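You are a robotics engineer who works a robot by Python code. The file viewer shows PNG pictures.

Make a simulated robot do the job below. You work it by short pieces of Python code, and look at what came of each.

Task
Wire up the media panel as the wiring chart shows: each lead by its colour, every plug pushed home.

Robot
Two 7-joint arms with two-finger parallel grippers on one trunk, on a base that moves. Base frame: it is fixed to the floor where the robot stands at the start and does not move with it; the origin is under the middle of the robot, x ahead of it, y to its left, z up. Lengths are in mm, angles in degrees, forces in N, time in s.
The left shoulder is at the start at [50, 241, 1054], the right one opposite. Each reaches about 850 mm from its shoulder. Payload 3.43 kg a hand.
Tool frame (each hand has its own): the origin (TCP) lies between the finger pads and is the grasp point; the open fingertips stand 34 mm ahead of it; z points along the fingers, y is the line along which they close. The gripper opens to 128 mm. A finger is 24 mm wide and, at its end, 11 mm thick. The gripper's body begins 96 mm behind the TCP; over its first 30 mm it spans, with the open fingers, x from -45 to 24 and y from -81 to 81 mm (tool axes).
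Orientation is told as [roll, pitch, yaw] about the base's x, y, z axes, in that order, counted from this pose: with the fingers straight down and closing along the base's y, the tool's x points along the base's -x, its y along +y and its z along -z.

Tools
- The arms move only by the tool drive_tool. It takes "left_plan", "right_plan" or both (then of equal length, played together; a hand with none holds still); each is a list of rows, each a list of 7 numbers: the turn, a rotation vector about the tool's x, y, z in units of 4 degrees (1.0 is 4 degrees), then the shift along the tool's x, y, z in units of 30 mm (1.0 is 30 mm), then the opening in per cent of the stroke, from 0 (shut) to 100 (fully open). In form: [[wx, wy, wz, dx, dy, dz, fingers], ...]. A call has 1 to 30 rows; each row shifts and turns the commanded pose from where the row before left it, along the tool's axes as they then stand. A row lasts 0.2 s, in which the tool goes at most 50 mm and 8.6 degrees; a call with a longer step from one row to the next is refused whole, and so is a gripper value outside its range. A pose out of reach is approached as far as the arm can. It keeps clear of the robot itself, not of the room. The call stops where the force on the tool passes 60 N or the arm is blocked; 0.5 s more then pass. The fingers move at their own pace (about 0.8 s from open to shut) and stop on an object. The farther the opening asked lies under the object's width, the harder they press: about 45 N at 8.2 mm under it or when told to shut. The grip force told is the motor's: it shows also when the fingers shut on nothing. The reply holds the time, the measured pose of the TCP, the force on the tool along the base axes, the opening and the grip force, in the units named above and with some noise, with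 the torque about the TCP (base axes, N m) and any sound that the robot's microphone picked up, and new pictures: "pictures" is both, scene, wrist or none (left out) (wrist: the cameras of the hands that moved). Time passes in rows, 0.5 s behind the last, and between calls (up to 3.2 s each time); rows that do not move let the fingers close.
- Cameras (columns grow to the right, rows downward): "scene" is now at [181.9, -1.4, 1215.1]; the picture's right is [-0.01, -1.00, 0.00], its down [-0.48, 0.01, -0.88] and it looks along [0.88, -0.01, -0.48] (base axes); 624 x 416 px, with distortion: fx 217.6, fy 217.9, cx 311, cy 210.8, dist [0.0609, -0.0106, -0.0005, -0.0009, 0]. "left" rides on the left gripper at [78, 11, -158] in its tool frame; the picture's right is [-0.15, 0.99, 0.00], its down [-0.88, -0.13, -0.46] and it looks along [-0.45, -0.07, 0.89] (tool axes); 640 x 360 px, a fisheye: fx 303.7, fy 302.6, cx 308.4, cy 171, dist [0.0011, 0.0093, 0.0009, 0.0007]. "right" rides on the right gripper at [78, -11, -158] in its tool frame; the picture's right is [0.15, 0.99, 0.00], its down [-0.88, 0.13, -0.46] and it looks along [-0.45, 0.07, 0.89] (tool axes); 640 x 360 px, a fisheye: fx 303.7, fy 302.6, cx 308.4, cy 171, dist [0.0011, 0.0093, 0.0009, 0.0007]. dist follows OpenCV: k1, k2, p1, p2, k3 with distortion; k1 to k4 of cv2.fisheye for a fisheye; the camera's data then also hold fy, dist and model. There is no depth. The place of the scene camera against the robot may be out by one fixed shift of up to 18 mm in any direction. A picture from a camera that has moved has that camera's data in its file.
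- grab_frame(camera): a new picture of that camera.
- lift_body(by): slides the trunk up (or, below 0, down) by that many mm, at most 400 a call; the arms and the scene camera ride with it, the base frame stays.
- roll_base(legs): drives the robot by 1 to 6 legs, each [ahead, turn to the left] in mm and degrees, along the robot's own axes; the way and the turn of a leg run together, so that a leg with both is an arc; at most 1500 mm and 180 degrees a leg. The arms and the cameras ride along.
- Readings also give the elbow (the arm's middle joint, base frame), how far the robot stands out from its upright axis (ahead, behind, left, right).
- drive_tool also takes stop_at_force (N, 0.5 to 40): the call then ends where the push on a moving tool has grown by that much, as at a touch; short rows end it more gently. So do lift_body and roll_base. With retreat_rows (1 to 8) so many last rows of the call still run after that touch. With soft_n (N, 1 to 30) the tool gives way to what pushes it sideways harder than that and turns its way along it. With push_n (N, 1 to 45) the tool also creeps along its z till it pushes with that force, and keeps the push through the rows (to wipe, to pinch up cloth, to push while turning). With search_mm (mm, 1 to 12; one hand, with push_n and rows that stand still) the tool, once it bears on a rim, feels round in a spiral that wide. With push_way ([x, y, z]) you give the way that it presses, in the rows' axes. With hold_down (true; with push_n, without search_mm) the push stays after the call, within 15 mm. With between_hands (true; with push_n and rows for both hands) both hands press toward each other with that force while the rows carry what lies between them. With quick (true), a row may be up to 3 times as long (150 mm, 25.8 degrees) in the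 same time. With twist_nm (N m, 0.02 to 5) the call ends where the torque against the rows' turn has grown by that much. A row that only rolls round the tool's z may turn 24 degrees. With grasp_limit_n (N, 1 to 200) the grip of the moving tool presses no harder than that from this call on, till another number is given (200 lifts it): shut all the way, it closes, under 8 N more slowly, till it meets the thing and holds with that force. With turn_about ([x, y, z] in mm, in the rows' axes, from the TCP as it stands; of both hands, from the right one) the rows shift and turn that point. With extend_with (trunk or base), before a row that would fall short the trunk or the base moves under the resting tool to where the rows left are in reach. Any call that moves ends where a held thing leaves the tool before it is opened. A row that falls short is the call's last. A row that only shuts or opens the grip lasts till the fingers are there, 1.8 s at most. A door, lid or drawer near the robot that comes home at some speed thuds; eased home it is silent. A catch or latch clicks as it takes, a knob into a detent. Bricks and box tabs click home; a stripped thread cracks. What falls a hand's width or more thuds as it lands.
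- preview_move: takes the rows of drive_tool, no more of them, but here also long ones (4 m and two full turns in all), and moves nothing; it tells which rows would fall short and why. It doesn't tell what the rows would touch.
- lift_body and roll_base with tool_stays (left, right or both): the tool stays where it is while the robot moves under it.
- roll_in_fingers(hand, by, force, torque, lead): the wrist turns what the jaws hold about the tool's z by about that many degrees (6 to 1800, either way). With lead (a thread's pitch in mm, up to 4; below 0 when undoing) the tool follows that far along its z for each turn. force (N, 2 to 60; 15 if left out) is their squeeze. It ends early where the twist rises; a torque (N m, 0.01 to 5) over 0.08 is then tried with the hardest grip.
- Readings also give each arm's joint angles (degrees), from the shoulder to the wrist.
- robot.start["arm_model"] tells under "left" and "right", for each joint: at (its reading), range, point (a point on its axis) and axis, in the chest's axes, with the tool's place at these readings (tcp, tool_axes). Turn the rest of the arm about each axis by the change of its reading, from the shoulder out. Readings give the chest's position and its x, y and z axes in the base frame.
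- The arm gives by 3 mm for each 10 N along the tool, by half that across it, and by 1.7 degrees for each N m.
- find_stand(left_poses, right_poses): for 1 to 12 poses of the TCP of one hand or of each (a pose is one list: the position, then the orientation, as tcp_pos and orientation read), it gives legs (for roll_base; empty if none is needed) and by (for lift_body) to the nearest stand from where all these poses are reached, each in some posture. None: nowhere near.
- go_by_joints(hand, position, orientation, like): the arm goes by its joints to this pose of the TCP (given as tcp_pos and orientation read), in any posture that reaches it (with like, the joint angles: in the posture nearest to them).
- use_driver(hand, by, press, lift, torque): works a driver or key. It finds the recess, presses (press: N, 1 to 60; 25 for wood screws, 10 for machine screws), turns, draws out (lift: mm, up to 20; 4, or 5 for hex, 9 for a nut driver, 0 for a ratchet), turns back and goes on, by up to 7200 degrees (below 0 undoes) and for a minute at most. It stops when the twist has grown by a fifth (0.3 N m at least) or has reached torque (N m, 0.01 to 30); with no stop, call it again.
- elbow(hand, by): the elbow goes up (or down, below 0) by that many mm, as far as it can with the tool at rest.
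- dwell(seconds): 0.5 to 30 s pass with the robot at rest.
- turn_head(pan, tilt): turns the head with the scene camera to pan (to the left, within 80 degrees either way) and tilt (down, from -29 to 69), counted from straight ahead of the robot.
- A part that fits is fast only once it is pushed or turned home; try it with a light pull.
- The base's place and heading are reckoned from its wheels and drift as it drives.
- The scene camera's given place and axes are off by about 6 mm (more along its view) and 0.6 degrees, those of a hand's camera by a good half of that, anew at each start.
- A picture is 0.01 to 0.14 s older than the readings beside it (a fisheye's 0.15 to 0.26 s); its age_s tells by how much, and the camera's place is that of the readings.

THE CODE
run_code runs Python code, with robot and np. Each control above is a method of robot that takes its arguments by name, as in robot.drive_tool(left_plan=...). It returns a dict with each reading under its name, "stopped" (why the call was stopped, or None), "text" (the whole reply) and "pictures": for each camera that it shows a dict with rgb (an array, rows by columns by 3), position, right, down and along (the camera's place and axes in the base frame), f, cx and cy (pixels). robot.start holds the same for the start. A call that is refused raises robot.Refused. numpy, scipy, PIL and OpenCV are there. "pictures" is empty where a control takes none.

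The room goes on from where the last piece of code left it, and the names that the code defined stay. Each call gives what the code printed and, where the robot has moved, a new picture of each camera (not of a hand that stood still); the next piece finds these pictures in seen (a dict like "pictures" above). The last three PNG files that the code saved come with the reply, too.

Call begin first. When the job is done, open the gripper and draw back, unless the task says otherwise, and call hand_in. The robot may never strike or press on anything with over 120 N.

Request:
begin()

```text
The code runs in /workdir/runs/start0.
t: 0.0
left_tcp_pos: [267.8, 147.8, 1225.0]
left_orientation: [0.0, 0.0, 0.0]
left_contact_force: [-0.8, 0.0, 0.5]
left_ft_torque: [-0.01, 0.05, 0.02]
left_gripper_width: 128.4
left_grip_force: 0.0
left_joint angles: [162.2, 29.9, -104.9, 86.7, -27.5, 115.2, -116.7]
left_elbow: [142.2, 378.1, 1316.9]
right_tcp_pos: [362.0, -84.9, 1224.7]
right_orientation: [0.1, -0.1, 0.0]
right_contact_force: [-0.2, -0.4, -0.3]
right_ft_torque: [-0.01, 0.02, 0.05]
right_gripper_width: 128.1
right_grip_force: 0.0
right_joint angles: [151.1, 13.9, -105.6, 64.9, -35.3, 115.2, -124.6]
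right_elbow: [202.0, -297.1, 1320.3]
trunk travel left (down, up): [-225.0, 176.0]
robot x, y, heading: [2.5, 2.9, 0.0]
stands out: [410.0, 280.0, 448.0, 368.0]
chest position: [-0.2, -0.1, 1053.8]
chest axes: [[1.0, 0.0, 0.0], [0.0, 1.0, 0.0], [0.0, 0.0, 1.0]]
head pan, tilt: [-0.7, 28.5]
at 0 s; pictures: scene, right, left
```

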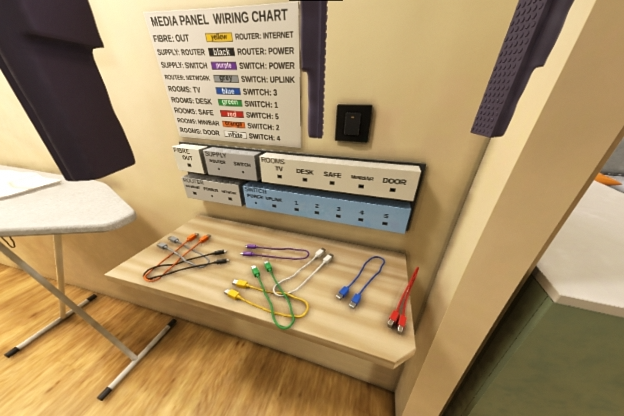

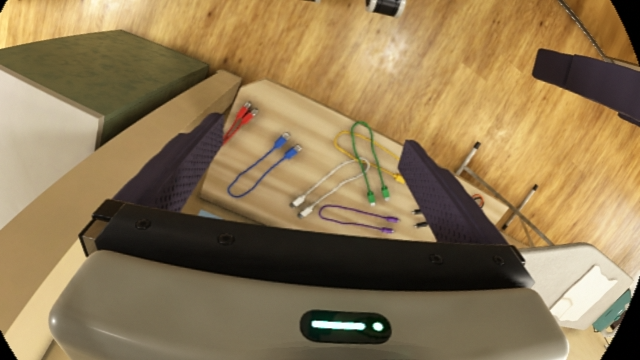

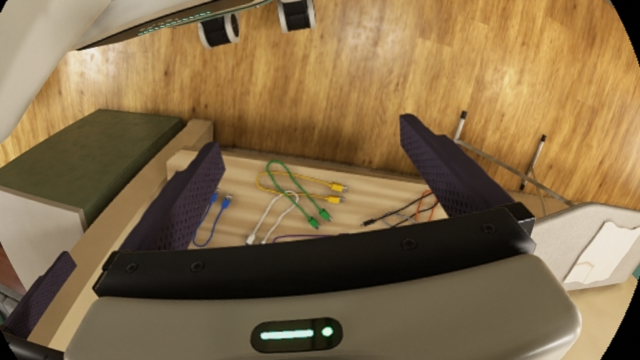

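```python
import cv2, json, os
from PIL import Image
print(robot.start.keys())
for k,v in robot.start.items():
    if k not in ('pictures','text'): print(k, v)
for k,v in robot.start['pictures'].items():
    print(k, {a:(b if a!='rgb' else b.shape) for a,b in v.items()})
im=robot.start['pictures']['scene']['rgb']
Image.fromarray(im[0:240,130:440]).resize((1240,960),Image.LANCZOS).save('a.png')
Image.fromarray(im[200:380,90:440]).resize((1400,720),Image.LANCZOS).save('b.png')
```

```text
dict_keys(['stopped', 'text', 't', 'left_tcp_pos', 'left_orientation', 'left_contact_force', 'left_ft_torque', 'left_gripper_width', 'left_grip_force', 'left_joint angles', 'left_elbow', 'right_tcp_pos', 'right_orientation', 'right_contact_force', 'right_ft_torque', 'right_gripper_width', 'right_grip_force', 'right_joint angles', 'right_elbow', 'trunk travel left (down, up)', 'robot x, y, heading', 'stands out', 'chest position', 'chest axes', 'head pan, tilt', 'pictures', 'arm_model'])
stopped None
t 0.0
left_tcp_pos [267.8, 147.8, 1225.0]
left_orientation [0.0, 0.0, 0.0]
left_contact_force [-0.8, 0.0, 0.5]
left_ft_torque [-0.01, 0.05, 0.02]
left_gripper_width 128.4
left_grip_force 0.0
left_joint angles [162.2, 29.9, -104.9, 86.7, -27.5, 115.2, -116.7]
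left_elbow [142.2, 378.1, 1316.9]
right_tcp_pos [362.0, -84.9, 1224.7]
right_orientation [0.1, -0.1, 0.0]
right_contact_force [-0.2, -0.4, -0.3]
right_ft_torque [-0.01, 0.02, 0.05]
right_gripper_width 128.1
right_grip_force 0.0
right_joint angles [151.1, 13.9, -105.6, 64.9, -35.3, 115.2, -124.6]
right_elbow [202.0, -297.1, 1320.3]
trunk travel left (down, up) [-225.0, 176.0]
robot x, y, heading [2.5, 2.9, 0.0]
stands out [410.0, 280.0, 448.0, 368.0]
chest position [-0.2, -0.1, 1053.8]
chest axes [[1.0, 0.0, 0.0], [0.0, 1.0, 0.0], [0.0, 0.0, 1.0]]
head pan, tilt [-0.7, 28.5]
arm_model {'left': {'at': [162.16, 29.89, -104.91, 86.73, -27.5, 115.16, -116.71], 'range': [[-66.0, 170.0], [-23.0, 147.0], [-147.0, 147.0], [2.0, 144.0], [-164.0, 164.0], [-115.0, 115.0], [-172.0, 172.0]], 'point': [[50.0, 176.7, 0.0], [50.0, 241.1, 0.0], [74.7, 287.5, 76.8], [140.2, 378.9, 263.4], [184.1, 312.2, 320.4], [267.1, 147.4, 407.3], [267.1, 147.4, 352.3]], 'axis': [[0.0, -1.0, 0.0], [-0.9519, 0.0, 0.3063], [-0.2656, -0.4984, -0.8253], [0.8806, 0.2231, -0.4181], [-0.407, 0.808, -0.4261], [0.8932, 0.4497, -0.0003], [-0.0002, 0.0011, 1.0]], 'slides': [False, False, False, False, False, False, False], 'tcp': [267.2, 147.2, 171.3], 'tool_axes': [[-1.0, -0.0004, -0.0002], [-0.0004, 1.0, -0.0011], [0.0002, -0.0011, -1.0]]}, 'right': {'at': [151.06, 13.91, -105.63, 64.87, -35.27, 115.16, -124.62], 'range': [[-66.0, 170.0], [-23.0, 147.0], [-147.0, 147.0], [2.0, 144.0], [-164.0, 164.0], [-115.0, 115.0], [-172.0, 172.0]], 'point': [[50.0, -176.8, 0.0], [50.0, -241.2, 0.0], [93.7, -263.5, 79.0], [202.6, -297.0, 264.8], [257.5, -237.8, 320.5], [362.4, -86.0, 407.4], [362.4, -85.9, 352.4]], 'axis': [[0.0, -1.0, 0.0], [0.8751, 0.0, -0.4839], [0.4697, -0.2403, 0.8495], [-0.8115, 0.2614, 0.5226], [0.5142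, 0.7443, 0.4261], [-0.8228, 0.5683, 0.0003], [0.0004, 0.001, -1.0]], 'slides': [False, False, False, False, False, False, False], 'tcp': [362.5, -85.7, 171.4], 'tool_axes': [[-1.0, 0.0002, -0.0004], [0.0002, 1.0, 0.001], [0.0004, 0.001, -1.0]]}}
scene {'position': array([ 181.9,   -1.4, 1215.1]), 'right': array([-0.0118, -0.9999,  0.    ]), 'down': array([-0.4773,  0.0056, -0.8787]), 'along': array([ 0.8787, -0.0103, -0.4773]), 'f': 217.6, 'cx': 311.0, 'cy': 210.8, 'fy': 217.9, 'dist': array([ 0.0609, -0.0106, -0.0005, -0.0009,  0.    ]), 'model': 'radial', 'age_s': 0.028, 'rgb': (416, 624, 3)}
right {'position': array([ 285.3,  -96.9, 1382.8]), 'right': array([-1.466e-01,  9.892e-01, -9.000e-04]), 'down': array([0.8806, 0.1309, 0.4554]), 'along': array([ 0.4507,  0.066 , -0.8903]), 'f': 303.7, 'cx': 308.4, 'cy': 171.0, 'fy': 302.6, 'dist': array([0.0011, 0.0093, 0.0009, 0.0007]), 'model': 'fisheye', 'age_s': 0.161, 'rgb': (360, 640, 3)}
left {'position': array([ 188.9,  159.1, 1383.4]), 'right': array([ 0.1456,  0.9894, -0.0011]), 'down': array([ 0.8808, -0.1291,  0.4556]), 'along': array([ 0.4506, -0.0673, -0.8902]), 'f': 303.7, 'cx': 308.4, 'cy': 171.0, 'fy': 302.6, 'dist': array([0.0011, 0.0093, 0.0009, 0.0007]), 'model': 'fisheye', 'age_s': 0.202, 'rgb': (360, 640, 3)}
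at 0 s; pictures: a.png, b.png
```

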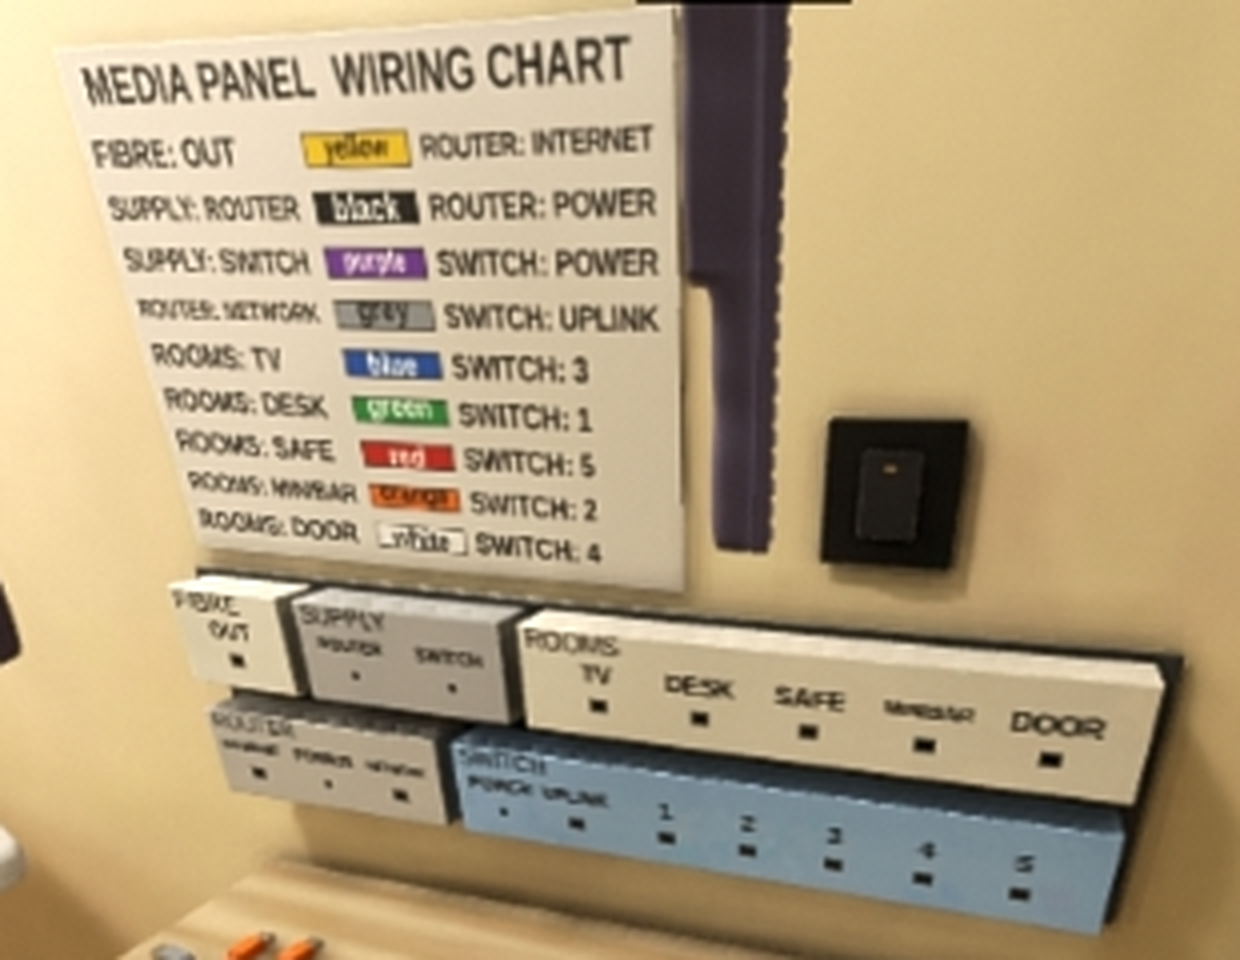

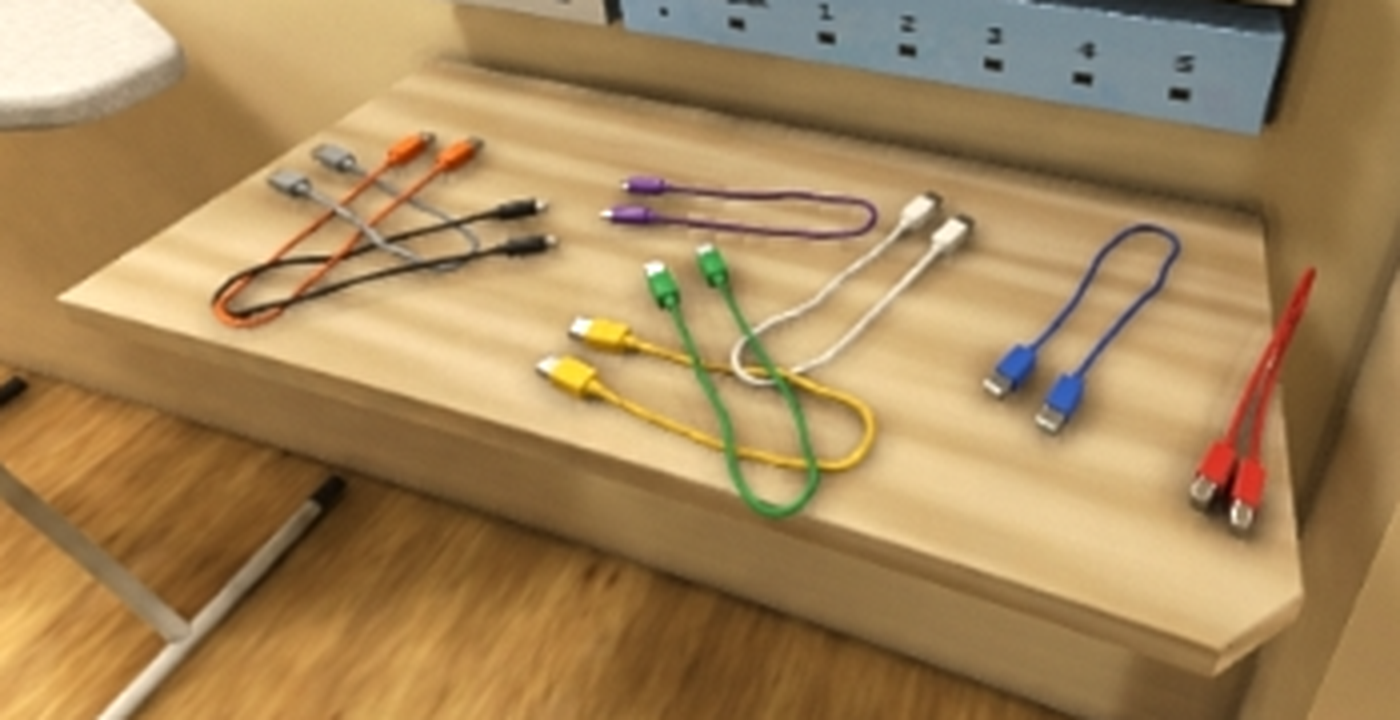

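```python
lib = r'''
import numpy as np, cv2
from PIL import Image, ImageDraw
from scipy.spatial.transform import Rotation as Rot
R0=np.array([[-1,0,0],[0,1,0],[0,0,-1.]])
def ori2R(o): return Rot.from_euler('xyz',o,degrees=True).as_matrix()@R0
def R2ori(R): return Rot.from_matrix(R@R0.T).as_euler('xyz',degrees=True)
def camR(c):
    M=np.array([c['right'],c['down'],c['along']],float)
    u,s,vt=np.linalg.svd(M); return u@vt
def Kof(c): return np.array([[c['f'],0,c['cx']],[0,c['fy'],c['cy']],[0,0,1.]])
def ray(c,uv):
    uv=np.array(uv,float).reshape(-1,1,2)
    if c['model']=='fisheye':
        x=(uv[:,0,0]-c['cx'])/c['f']; y=(uv[:,0,1]-c['cy'])/c['fy']
        td=np.hypot(x,y); t=td.copy(); k=c['dist']
        for i in range(20):
            t=td/(1+k[0]*t**2+k[1]*t**4+k[2]*t**6+k[3]*t**8)
        s=np.sin(t)/np.maximum(td,1e-9)
        d=np.stack([x*s,y*s,np.cos(t)],1)
    else:
        p=cv2.undistortPointsIter(uv,Kof(c),np.array(c['dist']),None,None,(3,100,1e-9))[:,0]
        d=np.c_[p,np.ones(len(p))]; d/=np.linalg.norm(d,axis=1)[:,None]
    d=d@camR(c)
    return d[0] if len(d)==1 else d
def proj(c,P):
    P=np.array(P,float); one=P.ndim==1
    q=(P.reshape(-1,3)-c['position'])@camR(c).T
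    if c['model']=='fisheye':
        r=np.hypot(q[:,0],q[:,1]); t=np.arctan2(r,q[:,2]); k=c['dist']
        td=t*(1+k[0]*t**2+k[1]*t**4+k[2]*t**6+k[3]*t**8)
        s=td/np.maximum(r,1e-9)
        uv=np.stack([c['cx']+c['f']*q[:,0]*s,c['cy']+c['fy']*q[:,1]*s],1)
    else:
        x=q[:,0]/q[:,2]; y=q[:,1]/q[:,2]; k1,k2,p1,p2,k3=c['dist']; r2=x*x+y*y
        g=1+k1*r2+k2*r2*r2+k3*r2**3
        xd=x*g+2*p1*x*y+p2*(r2+2*x*x); yd=y*g+p1*(r2+2*y*y)+2*p2*x*y
        uv=np.stack([c['cx']+c['f']*xd,c['cy']+c['fy']*yd],1)
    return uv[0] if one else uv
def tri(obs):
    A=np.zeros((3,3)); b=np.zeros(3)
    for c,uv in obs:
        d=ray(c,uv); M=np.eye(3)-np.outer(d,d); A+=M; b+=M@c['position']
    P=np.linalg.solve(A,b)
    return P,[np.round(proj(c,P)-np.array(uv),1) for c,uv in obs]
def onplane(c,uv,p0,n):
    d=ray(c,uv); n=np.array(n,float)
    t=((np.array(p0)-c['position'])@n)/(d@n)
    return c['position']+(d.T*t).T
def onz(c,uv,z): return onplane(c,uv,[0,0,z],[0,0,1])
def crop(c,x0,y0,x1,y1,s,name,grid=20,marks=()):
    im=c['rgb'] if isinstance(c,dict) else c
    x0=int(max(0,x0));y0=int(max(0,y0));x1=int(min(im.shape[1],x1));y1=int(min(im.shape[0],y1))
    I=Image.fromarray(im[y0:y1,x0:x1]).resize((int((x1-x0)*s),int((y1-y0)*s)),Image.BICUBIC)
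    d=ImageDraw.Draw(I)
    if grid:
        for x in range((x0//grid+1)*grid,x1,grid):
            X=(x-x0+.5)*s; d.line([X,0,X,8],fill=(255,0,0)); d.text((X+2,8),str(x),fill=(255,0,0))
            for y in range((y0//grid+1)*grid,y1,grid):
                Y=(y-y0+.5)*s; d.point([X,Y],fill=(0,255,255)); d.point([X+1,Y],fill=(0,0,0))
        for y in range((y0//grid+1)*grid,y1,grid):
            Y=(y-y0+.5)*s; d.line([0,Y,8,Y],fill=(255,0,0)); d.text((10,Y-5),str(y),fill=(255,0,0))
    for m in marks:
        X=(m[0]-x0+.5)*s; Y=(m[1]-y0+.5)*s
        d.line([X-5,Y,X+5,Y],fill=(255,0,255)); d.line([X,Y-5,X,Y+5],fill=(255,0,255))
    if name: I.save(name)
    return I
np.set_printoptions(precision=2,suppress=True,linewidth=160)
'''
open('lib.py','w').write(lib); exec(lib)
S=robot.start['pictures']
crop(S['right'],190,70,500,250,4,'a.png')
crop(S['left'],160,130,470,260,4,'b.png')
crop(S['scene'],90,200,440,380,4,'c.png')
```

```text
at 0 s; pictures: a.png, b.png, c.png
```

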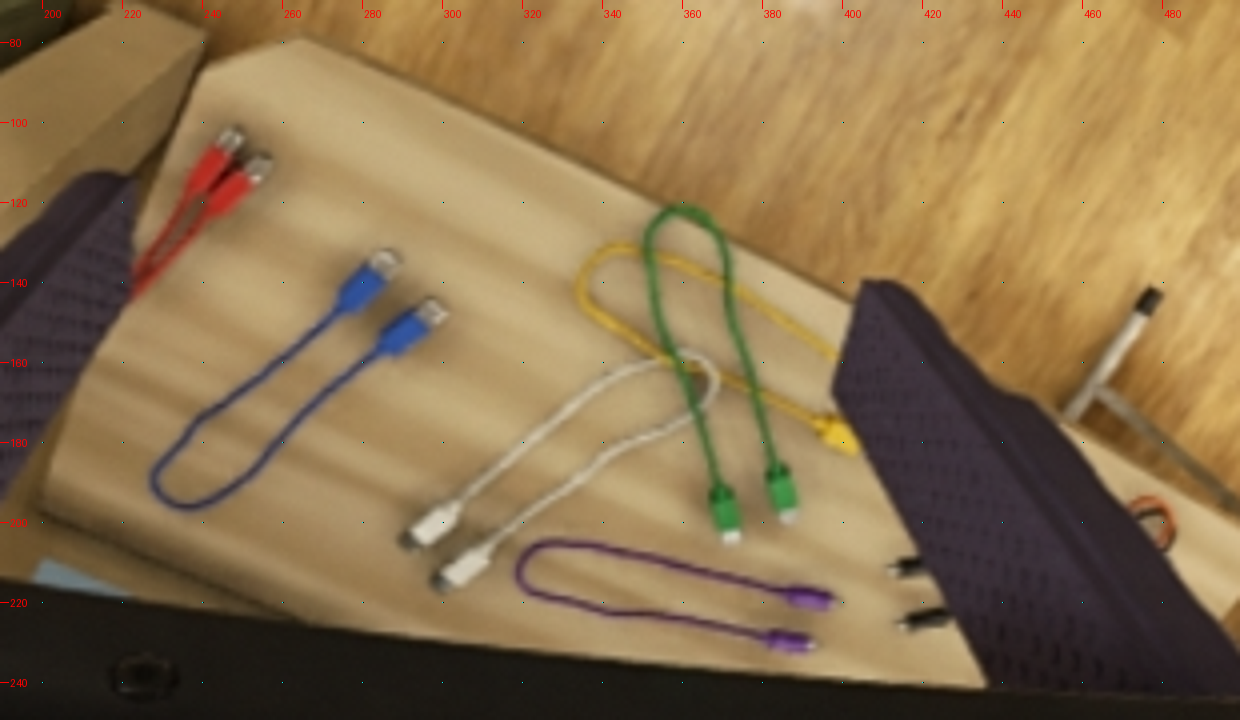

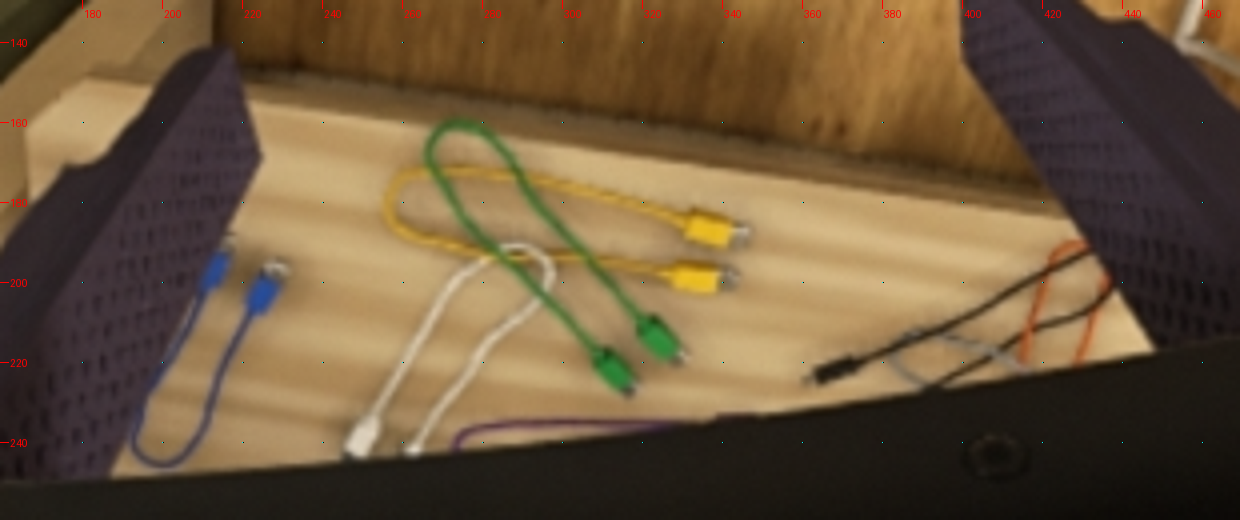

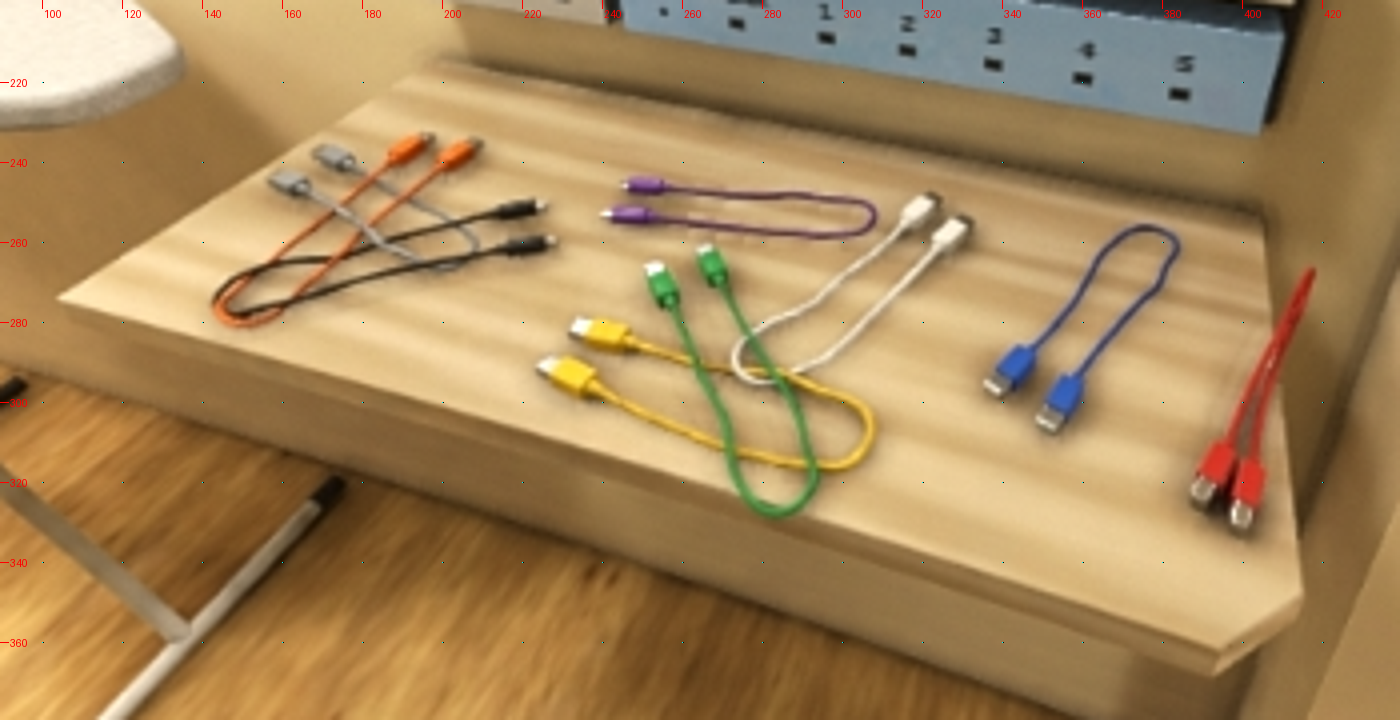

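```python
sc,rc,lc=S['scene'],S['right'],S['left']
print('green1',tri([(sc,(267,265.5)),(rc,(370.5,198)),(lc,(312.5,222))]))
print('green2',tri([(sc,(255,270.5)),(rc,(385,193)),(lc,(324,214))]))
print('blue',tri([(sc,(343,291)),(rc,(290,152)),(lc,(225,203))]))
print('green1 rl',tri([(rc,(370.5,198)),(lc,(312.5,222))]))
print('blue rl',tri([(rc,(290,152)),(lc,(225,203))]))
print('corner',tri([(sc,(393,363)),(rc,(265,79)),(lc,(181,149))]))
z=tri([(sc,(267,265.5)),(rc,(370.5,198)),(lc,(312.5,222))])[0][2]-7
for n,uv in dict(fl=(104,274),bl=(200,215),br=(405,253),fr=(414,347),fr2=(393,363)).items(): print(n,onz(sc,uv,z))
```

```text
green1 (array([625.86, 104.3 , 802.69]), [array([2.5, 1.8]), array([ 3.2, -0. ]), array([0.1, 2.2])])
green2 (array([607.68, 133.77, 802.5 ]), [array([2., 2.]), array([ 2.8, -0.3]), array([-0. ,  2.6])])
blue (array([542.85, -90.61, 799.89]), [array([4.1, 1.6]), array([3.6, 1. ]), array([0.8, 1. ])])
green1 rl (array([637.87, 103.31, 780.68]), [array([-0.1, -0.8]), array([0.3, 0.7])])
blue rl (array([548.73, -98.32, 784.53]), [array([0. , 0.1]), array([-0.1, -0.1])])
corner (array([ 398.32, -160.79,  784.86]), [array([6.6, 2.9]), array([3.3, 0.7]), array([1.7, 1.4])])
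fl [622.26 521.25 795.69]
bl [925.02 416.05 795.69]
br [ 690.08 -284.87  795.69]
fr [ 424.08 -195.12  795.69]
fr2 [ 397.26 -147.02  795.69]
at 0 s; pictures: none, as the robot has not moved
```

```python
V={}
for nm,(p,t) in dict(l=(55,45),r=(-55,45),d=(0,65)).items():
    r=robot.turn_head(pan=p,tilt=t); V[nm]=r['pictures']['scene']
    crop(V[nm],0,0,624,416,2,nm+'.png',grid=40)
print(r['text'])
```

```text
t: 5.6
left_tcp_pos: [267.8, 147.7, 1225.0]
left_orientation: [0.0, 0.0, 0.0]
left_contact_force: [-0.3, 1.0, -0.2]
left_ft_torque: [-0.01, -0.01, 0.01]
left_gripper_width: 128.4
left_grip_force: 0.1
left_joint angles: [162.2, 29.9, -104.9, 86.7, -27.5, 115.2, -116.7]
left_elbow: [142.2, 378.1, 1316.9]
right_tcp_pos: [362.0, -84.9, 1224.7]
right_orientation: [0.1, -0.1, 0.0]
right_contact_force: [-0.1, 0.0, -0.4]
right_ft_torque: [-0.01, -0.03, 0.02]
right_gripper_width: 128.1
right_grip_force: 0.0
right_joint angles: [151.1, 13.9, -105.6, 64.9, -35.3, 115.2, -124.6]
right_elbow: [202.0, -297.1, 1320.3]
trunk travel left (down, up): [-225.0, 176.0]
robot x, y, heading: [2.5, 2.9, 0.0]
stands out: [410.0, 280.0, 448.0, 368.0]
chest position: [-0.2, -0.1, 1053.9]
chest axes: [[1.0, 0.0, 0.0], [0.0, 1.0, 0.0], [0.0, 0.0, 1.0]]
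head pan, tilt: [-0.1, 65.1]
at 6 s; pictures: scene, l.png, r.png, d.png
```

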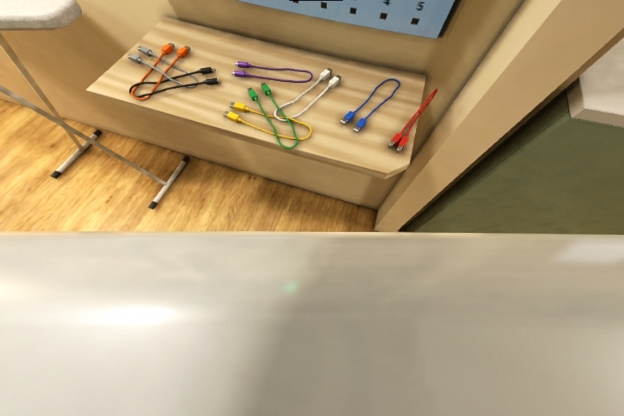

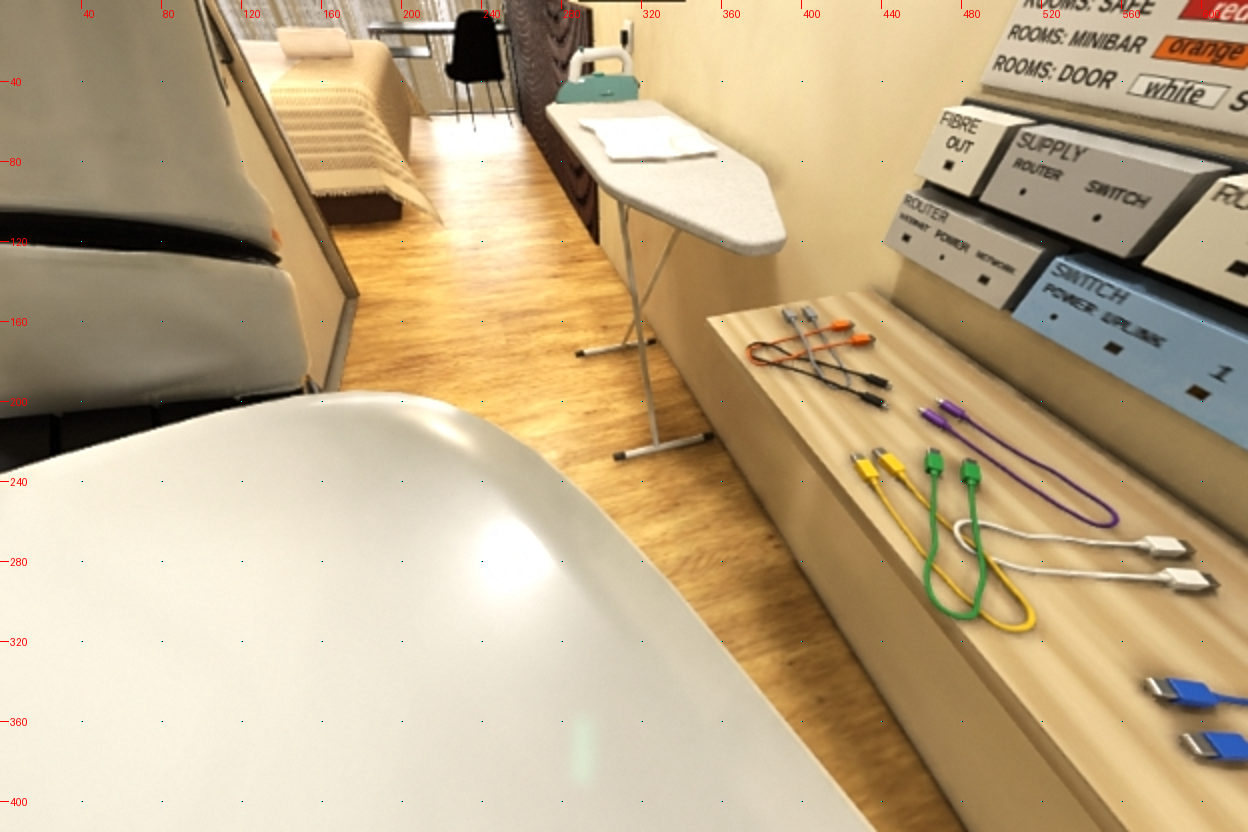

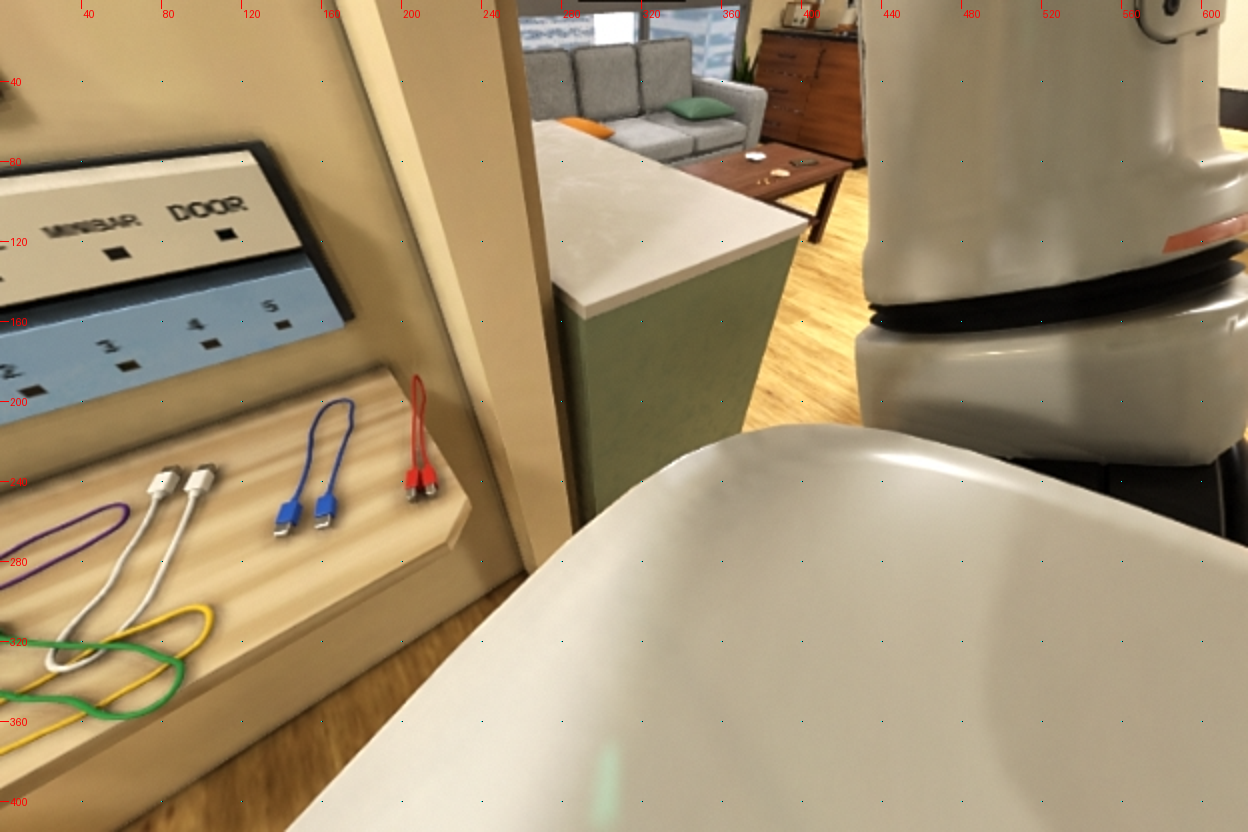

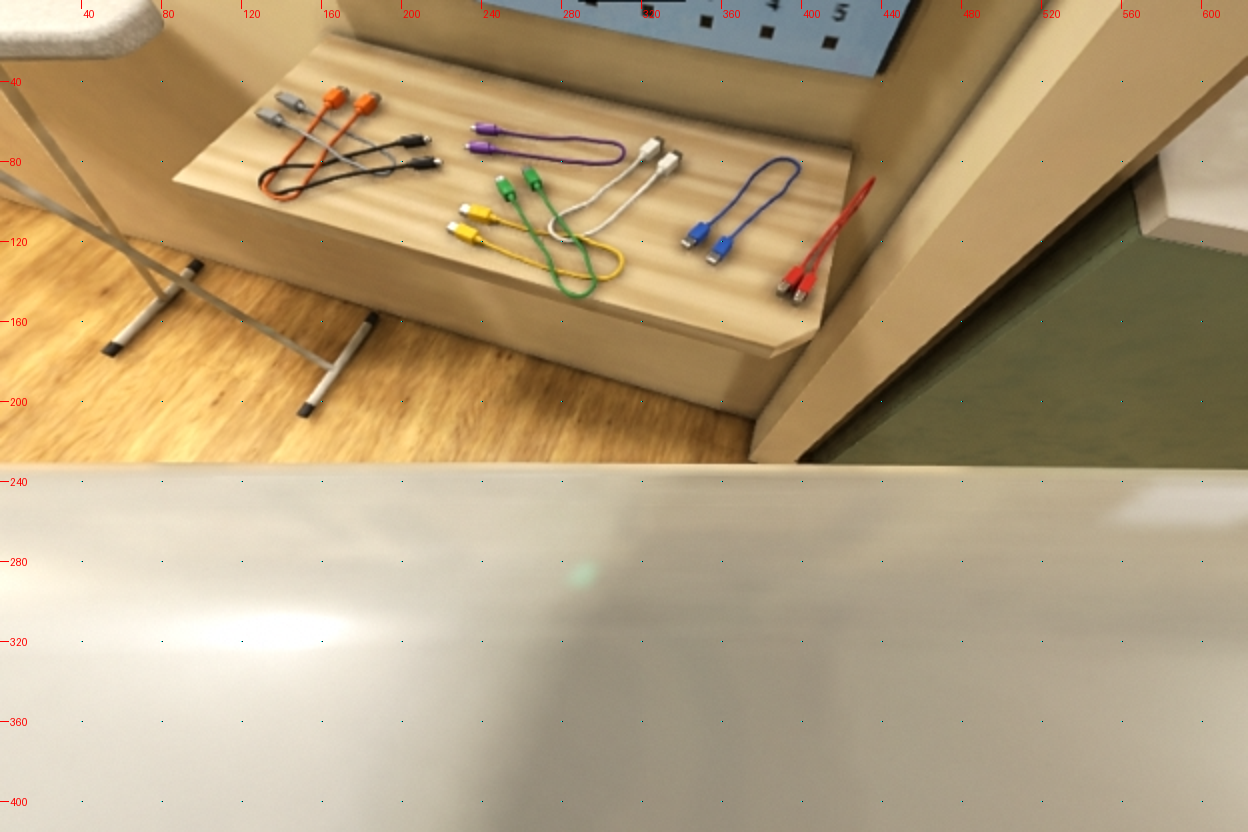

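```python
a=np.radians(-18.5); n=np.array([np.cos(a),np.sin(a),0]); t=np.array([-np.sin(a),np.cos(a),0])
def w(p): return np.array([p@n,p@t,p[2]])
d,l,rr=V['d'],V['l'],V['r']
for nm,c,uv in [('foot1 out',d,(152,207)),('foot1 in',d,(187,158)),('foot2 out',d,(56,176)),('stub inner',d,(378,208)),('stub front l',d,(375,230)),('stub front r',d,(399,231)),('corr wall a',l,(178,147)),('corr wall b',l,(168,195)),('foot1 out l',l,(309,228)),('wall l',l,(356,218)),('wall l2',l,(436,415))]:
    p=onz(c,uv,0); print(nm,p,w(p))
print('board tip',w(onz(l,(385,120),850)),w(onz(l,(300,85),850)))
print('counter',w(onz(rr,(292,153),900)),w(onz(rr,(403,110),900)))
for nm,uv in dict(fl=(104,274),bl=(200,215),br=(405,253),fr=(414,347),fr2=(393,363)).items(): print(nm,w(onz(sc,uv,782)))
for nm,uv in dict(fibre=(189,165),door=(392.5,190),inet=(195,193),s5=(384.7,223.3)).items(): print(nm,w(onplane(sc,uv,n*715,n)))
```

```text
foot1 out [701.99 909.22   0.  ] [ 377.22 1084.98    0.  ]
foot1 in [1051.82  795.4     0.  ] [ 745.09 1088.04    0.  ]
foot2 out [ 905.5  1508.07    0.  ] [ 380.19 1717.46    0.  ]
stub inner [ 694.24 -393.56    0.  ] [ 783.24 -152.93    0.  ]
stub front l [ 557.98 -359.      0.  ] [ 643.06 -163.4     0.  ]
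stub front r [ 552.31 -490.36    0.  ] [ 679.36 -289.77    0.  ]
corr wall a [ 206.69 2620.35    0.  ] [-635.44 2550.52    0.  ]
corr wall b [ -36.07 1858.08    0.  ] [-623.78 1750.61    0.  ]
foot1 out l [694.48 914.82   0.  ] [ 368.31 1087.91    0.  ]
wall l [1035.86  794.34    0.  ] [ 730.28 1081.97    0.  ]
wall l2 [ 561.37 -143.05    0.  ] [577.75  42.46   0.  ]
board tip [578.44 804.24 850.  ] [ 386.   1285.55  850.  ]
counter [ 565.23 -287.71  900.  ] [ 570.08 -727.97  900.  ]
fl [432.92 712.5  782.  ]
bl [763.88 708.68 782.  ]
br [763.48 -54.69 782.  ]
fr [473.58 -53.97 782.  ]
fr2 [431.56 -15.65 782.  ]
fibre [ 715.    640.86 1004.15]
door [715.    17.66 999.99]
inet [715.   649.2  905.61]
s5 [715.    20.88 902.17]
at 6 s; pictures: none, as the robot has not moved
```

```python
robot.turn_head(pan=0,tilt=30)
r=robot.roll_base(legs=[[0,71.5],[330,0],[0,-90]])
print(r['text'])
```

```text
t: 16.2
left_tcp_pos: [394.8, 382.3, 1224.4]
left_orientation: [-0.1, 0.0, -16.5]
left_contact_force: [0.3, 0.6, -0.4]
left_ft_torque: [0.01, -0.02, 0.01]
left_gripper_width: 128.4
left_grip_force: 0.1
left_joint angles: [162.0, 29.9, -104.8, 86.7, -27.6, 115.2, -116.6]
left_elbow: [339.5, 638.1, 1317.4]
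right_tcp_pos: [420.4, 129.3, 1224.8]
right_orientation: [0.2, 0.0, -16.5]
right_contact_force: [0.1, 0.7, 0.3]
right_ft_torque: [-0.06, 0.0, -0.02]
right_gripper_width: 128.1
right_grip_force: 0.1
right_joint angles: [151.0, 14.0, -105.5, 65.0, -35.4, 115.2, -124.5]
right_elbow: [206.8, -27.6, 1317.5]
trunk travel left (down, up): [-225.0, 176.0]
robot x, y, heading: [97.9, 314.7, -16.3]
stands out: [410.0, 280.0, 448.0, 368.0]
chest position: [97.2, 316.0, 1054.7]
chest axes: [[0.9586, -0.2847, 0.0], [0.2847, 0.9586, -0.0001], [0.0, 0.0001, 1.0]]
head pan, tilt: [-0.1, 29.9]
at 16 s; pictures: scene, right, left
```

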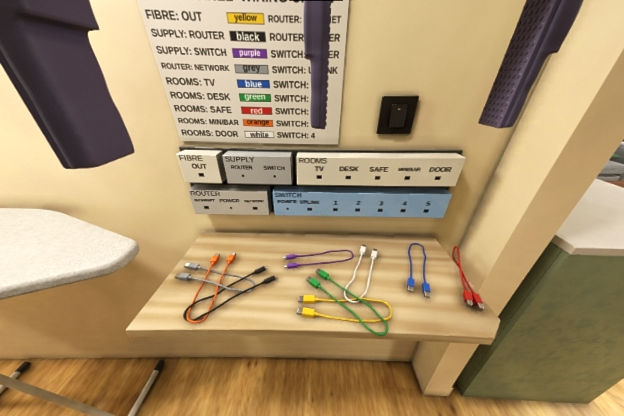

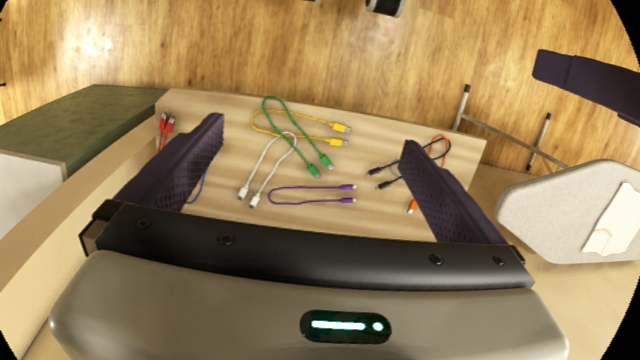

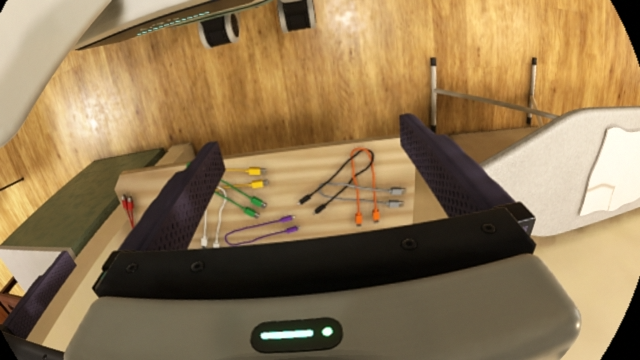

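```python
lib2=r'''
from scipy.optimize import least_squares
AM=robot.start['arm_model']
def fk(hand,q,st=None,pts=False):
    st=st or LAST
    m=AM[hand]; R=np.eye(3); p=np.zeros(3); P=[]
    for i in range(7):
        ax=np.array(m['axis'][i]); ax=ax/np.linalg.norm(ax); pt=np.array(m['point'][i])
        P.append(R@pt+p)
        Ri=Rot.from_rotvec(ax*np.radians(q[i]-m['at'][i])).as_matrix()
        p=R@(pt-Ri@pt)+p; R=R@Ri
    C=np.array(st['chest axes']).T; c0=np.array(st['chest position'])
    T=C@(R@np.array(m['tcp'])+p)+c0; RT=C@R@np.array(m['tool_axes']).T
    if pts: return T,RT,[C@x+c0 for x in P]
    return T,RT
def ik(hand,p,R,q0,st=None,wq=0.02):
    rg=np.array(AM[hand]['range']); q0=np.clip(q0,rg[:,0]+1,rg[:,1]-1)
    def f(q):
        T,RT=fk(hand,q,st)
        return np.r_[T-p,np.degrees(Rot.from_matrix(RT@R.T).as_rotvec())*3,wq*(q-q0)]
    s=least_squares(f,q0,bounds=(rg[:,0],rg[:,1]),max_nfev=60)
    return s.x,np.linalg.norm(s.fun[:6])
def margin(hand,q):
    rg=np.array(AM[hand]['range']); return np.minimum(q-rg[:,0],rg[:,1]-q).min()
def Rz(a): return Rot.from_euler('z',a,degrees=True).as_matrix()
def Ry(a): return Rot.from_euler('y',a,degrees=True).as_matrix()
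def Rx(a): return Rot.from_euler('x',a,degrees=True).as_matrix()
# wall frame: W = (n into wall, t left, z)
WA=-18.5
def W2B(p): return Rz(WA)@np.array(p,float)
def B2W(p): return (Rz(-WA)@np.array(p,float).T).T
def toolR(yaw,tilt,top=False,roll=0):
    # fingers lean by tilt toward the wall-frame heading yaw; top: camera on the far/upper side
    R=Rz(WA+yaw)@Rx(roll)@Ry(-tilt)@R0
    return R@Rz(180) if top else R
def pose(hand,st=None):
    st=st or LAST
    return np.array(st[hand+'_tcp_pos']),ori2R(st[hand+'_orientation'])
'''
open('lib2.py','w').write(lib2); exec(lib2)
LAST=r
for h in ('left','right'):
    T,RT=fk(h,r[h+'_joint angles']); print(T,R2ori(RT),r[h+'_tcp_pos'])
print(B2W(r['chest position']))
rng=np.random.default_rng(0)
def sols(h,p,R,N=12):
    rg=np.array(AM[h]['range']); out=[]
    for i in range(N):
        q,e=ik(h,p,R,rng.uniform(rg[:,0]*.8+rg[:,1]*.2,rg[:,0]*.2+rg[:,1]*.8),wq=0.01)
        if e<1: out.append(q)
    return out
for top in (False,True):
    for nm,pw in dict(low=(690,200,900),pick=(560,200,815)).items():
        print(top,nm)
        for q in sols('right',W2B(pw),toolR(0,40,top),8):
            print('  ',q.round(),round(margin('right',q)),B2W(fk('right',q,pts=True)[2][3]).round())
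```

```text
[ 395.74  380.99 1225.77] [ -0.06   0.02 -16.44] [394.8, 382.3, 1224.4]
[ 420.07  130.26 1225.85] [ -0.01  -0.04 -16.59] [420.4, 129.3, 1224.8]
[  -8.09  330.51 1054.7 ]
False low
   [ 103.   26. -106.   77.   69.  -60.   63.] 41 [ 335.  -19. 1114.]
   [  66.   16.  -43.   77. -152.   88. -143.] 12 [334.  27. 945.]
   [ 55. -23.  13.  77. -26. -89.  -5.] 0 [293. 217. 908.]
   [ 55. -23.  13.  77. -26. -89.  -5.] 0 [293. 217. 908.]
   [  90.   27.  -85.   77. -124.   71. -124.] 40 [ 339.  -24. 1055.]
   [ 101.   27. -103.   78. -113.   62. -118.] 44 [ 336.  -21. 1105.]
False pick
   [ 39.  20. -37. 111.  15. -98.  42.] 17 [250.   1. 835.]
   [  32.   10.  -27.  111.    4. -100.   30.] 15 [230.  52. 804.]
   [ 51.  31. -53. 111.  26. -92.  57.] 23 [274. -48. 890.]
   [  89.   39. -100.  111. -135.   73.  -96.] 29 [ 310.  -79. 1048.]
True low
   [  70.   20.  -52.   77.   35.  -85. -138.] 30 [336.   9. 966.]
   [ 114.   22. -124.   77. -100.   49.   66.] 23 [ 327.    2. 1163.]
   [  83.   26.  -74.   77. -130.   76.   52.] 34 [ 339.  -19. 1026.]
   [  61.   10.  -31.   77. -163.   92.   29.] 1 [328.  60. 919.]
True pick
   [  45.   27.  -46.  111. -159.   95.   51.] 5 [264. -28. 863.]
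   [  46.   28.  -47.  111. -158.   95.   52.] 6 [266. -32. 868.]
   [  48.   30.  -50.  111. -156.   94.   55.] 8 [270. -41. 880.]
   [  75.   39.  -83.  111. -140.   80.   76.] 24 [301. -81. 991.]
at 16 s; pictures: none, as the robot has not moved
```

```python
lib3=r'''
GRIP={'left':100.,'right':100.}
def upd(r):
    global LAST
    LAST=r; return r
def mkrows(p0,Ra,wps,g,step=35,ang=7):
    rows=[]; p=p0.copy(); R=Ra.copy()
    for (p1,R1) in wps:
        p1=np.array(p1,float)
        rv=Rot.from_matrix(R.T@R1).as_rotvec()
        N=int(max(1,np.ceil(np.linalg.norm(p1-p)/step),np.ceil(np.degrees(np.linalg.norm(rv))/ang)))
        dp=(p1-p)/N; dR=Rot.from_rotvec(rv/N).as_matrix()
        for i in range(N):
            rows.append([*(np.degrees(rv/N)/4),*(R.T@dp/30),g]); R=R@dR
        p=p1
    return [[float(x) for x in r_] for r_ in rows]
def brief(h,r=None):
    r=r or LAST; p,R=pose(h,r)
    s=f"{h} W{B2W(p).round(1)} F{B2W(r[h+'_contact_force']).round(1)} w{r[h+'_gripper_width']} g{r[h+'_grip_force']} q{np.round(r[h+'_joint angles']).astype(int)} elb{B2W(r[h+'_elbow']).round()}"
    if r.get('stopped'): s+=' STOP:'+str(r['stopped'])
    ex=[l for l in r['text'].split('\n') if not any(l.startswith(k) for k in ('t:','left_','right_','trunk travel','robot x','stands out','chest ','head pan'))]
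    if ex: s+=' | '+' / '.join(ex)
    print(s)
def drive(h,rows,**kw):
    return upd(robot.drive_tool(**{h+'_plan':rows},**kw))
def move(h,wps,g=None,step=35,ang=7,fix=0,quiet=False,**kw):
    if g is not None: GRIP[h]=float(g)
    p0,Ra=pose(h); rows=mkrows(p0,Ra,wps,GRIP[h],step,ang)
    for i in range(0,len(rows),30):
        r=drive(h,rows[i:i+30],**kw)
        if r['stopped']: brief(h); return r
    p1,R1=wps[-1]
    for i in range(fix):
        p,R=pose(h)
        e=np.linalg.norm(p-p1); ea=np.degrees(Rot.from_matrix(R.T@R1).magnitude())
        if e>15 or ea>6 or (e<0.4 and ea<0.25): break
        r=drive(h,mkrows(p,R,[wps[-1]],GRIP[h]))
    p,R=pose(h); e=np.linalg.norm(p-p1); ea=np.degrees(Rot.from_matrix(R.T@R1).magnitude())
    if not quiet or e>3 or ea>1.5: brief(h); print('   err %.1f mm %.1f deg'%(e,ea))
    return r
def preview(h,wps):
    p0,Ra=pose(h); rows=mkrows(p0,Ra,wps,GRIP[h],step=80,ang=15)
    r=robot.preview_move(**{h+'_plan':rows}); print(r['text']); return r
PICS=[]
def snap(h):
    r=robot.grab_frame(camera=h); c=r['pictures'][h]
    if h!='scene':
        st=r if h+'_tcp_pos' in r else LAST
        c['tcp'],c['R']=pose(h,st)
    c['hand']=h; PICS.append(c); c['id']=len(PICS)-1
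    return c
'''
open('lib3.py','w').write(lib3); exec(lib3)
preview('right',[(W2B((540,200,1020)),toolR(0,55))])
r=robot.grab_frame(camera='right'); print(r.keys(), r['text'])
```

```text
every row is in reach
dict_keys(['stopped', 'text', 'taken', 'pictures']) taken
at 16 s; pictures: scene
```

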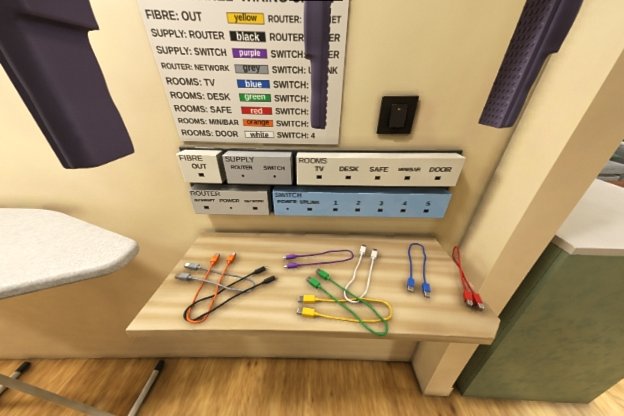

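```python
move('right',[(W2B((500,200,1150)),toolR(0,25)),(W2B((580,200,1000)),toolR(0,55))],fix=1)
c=snap('right'); crop(c,0,0,640,360,2,'a.png',grid=40)
print(c['position'],c['tcp'], c['R'].T@(c['position']-c['tcp']), camR(c)@c['R'])
```

```text
right W[580.4 198.7 999.1] F[ 0.1  0.  -0.1] w128.1 g0.1 q[ 134   32 -126  114 -119   59  -86] elb[ 260.  -54. 1233.] | right joints allow a turn about the tool's z of: [310.0, -100.0]
   err 1.6 mm 0.6 deg
[ 444.5   48.1 1028.8] [613.5   4.3 999.1] [  76.76  -10.79 -159.23] [[ 0.15  0.99 -0.  ]
 [-0.88  0.13 -0.45]
 [-0.45  0.07  0.89]]
at 19 s; pictures: scene, right, a.png
```

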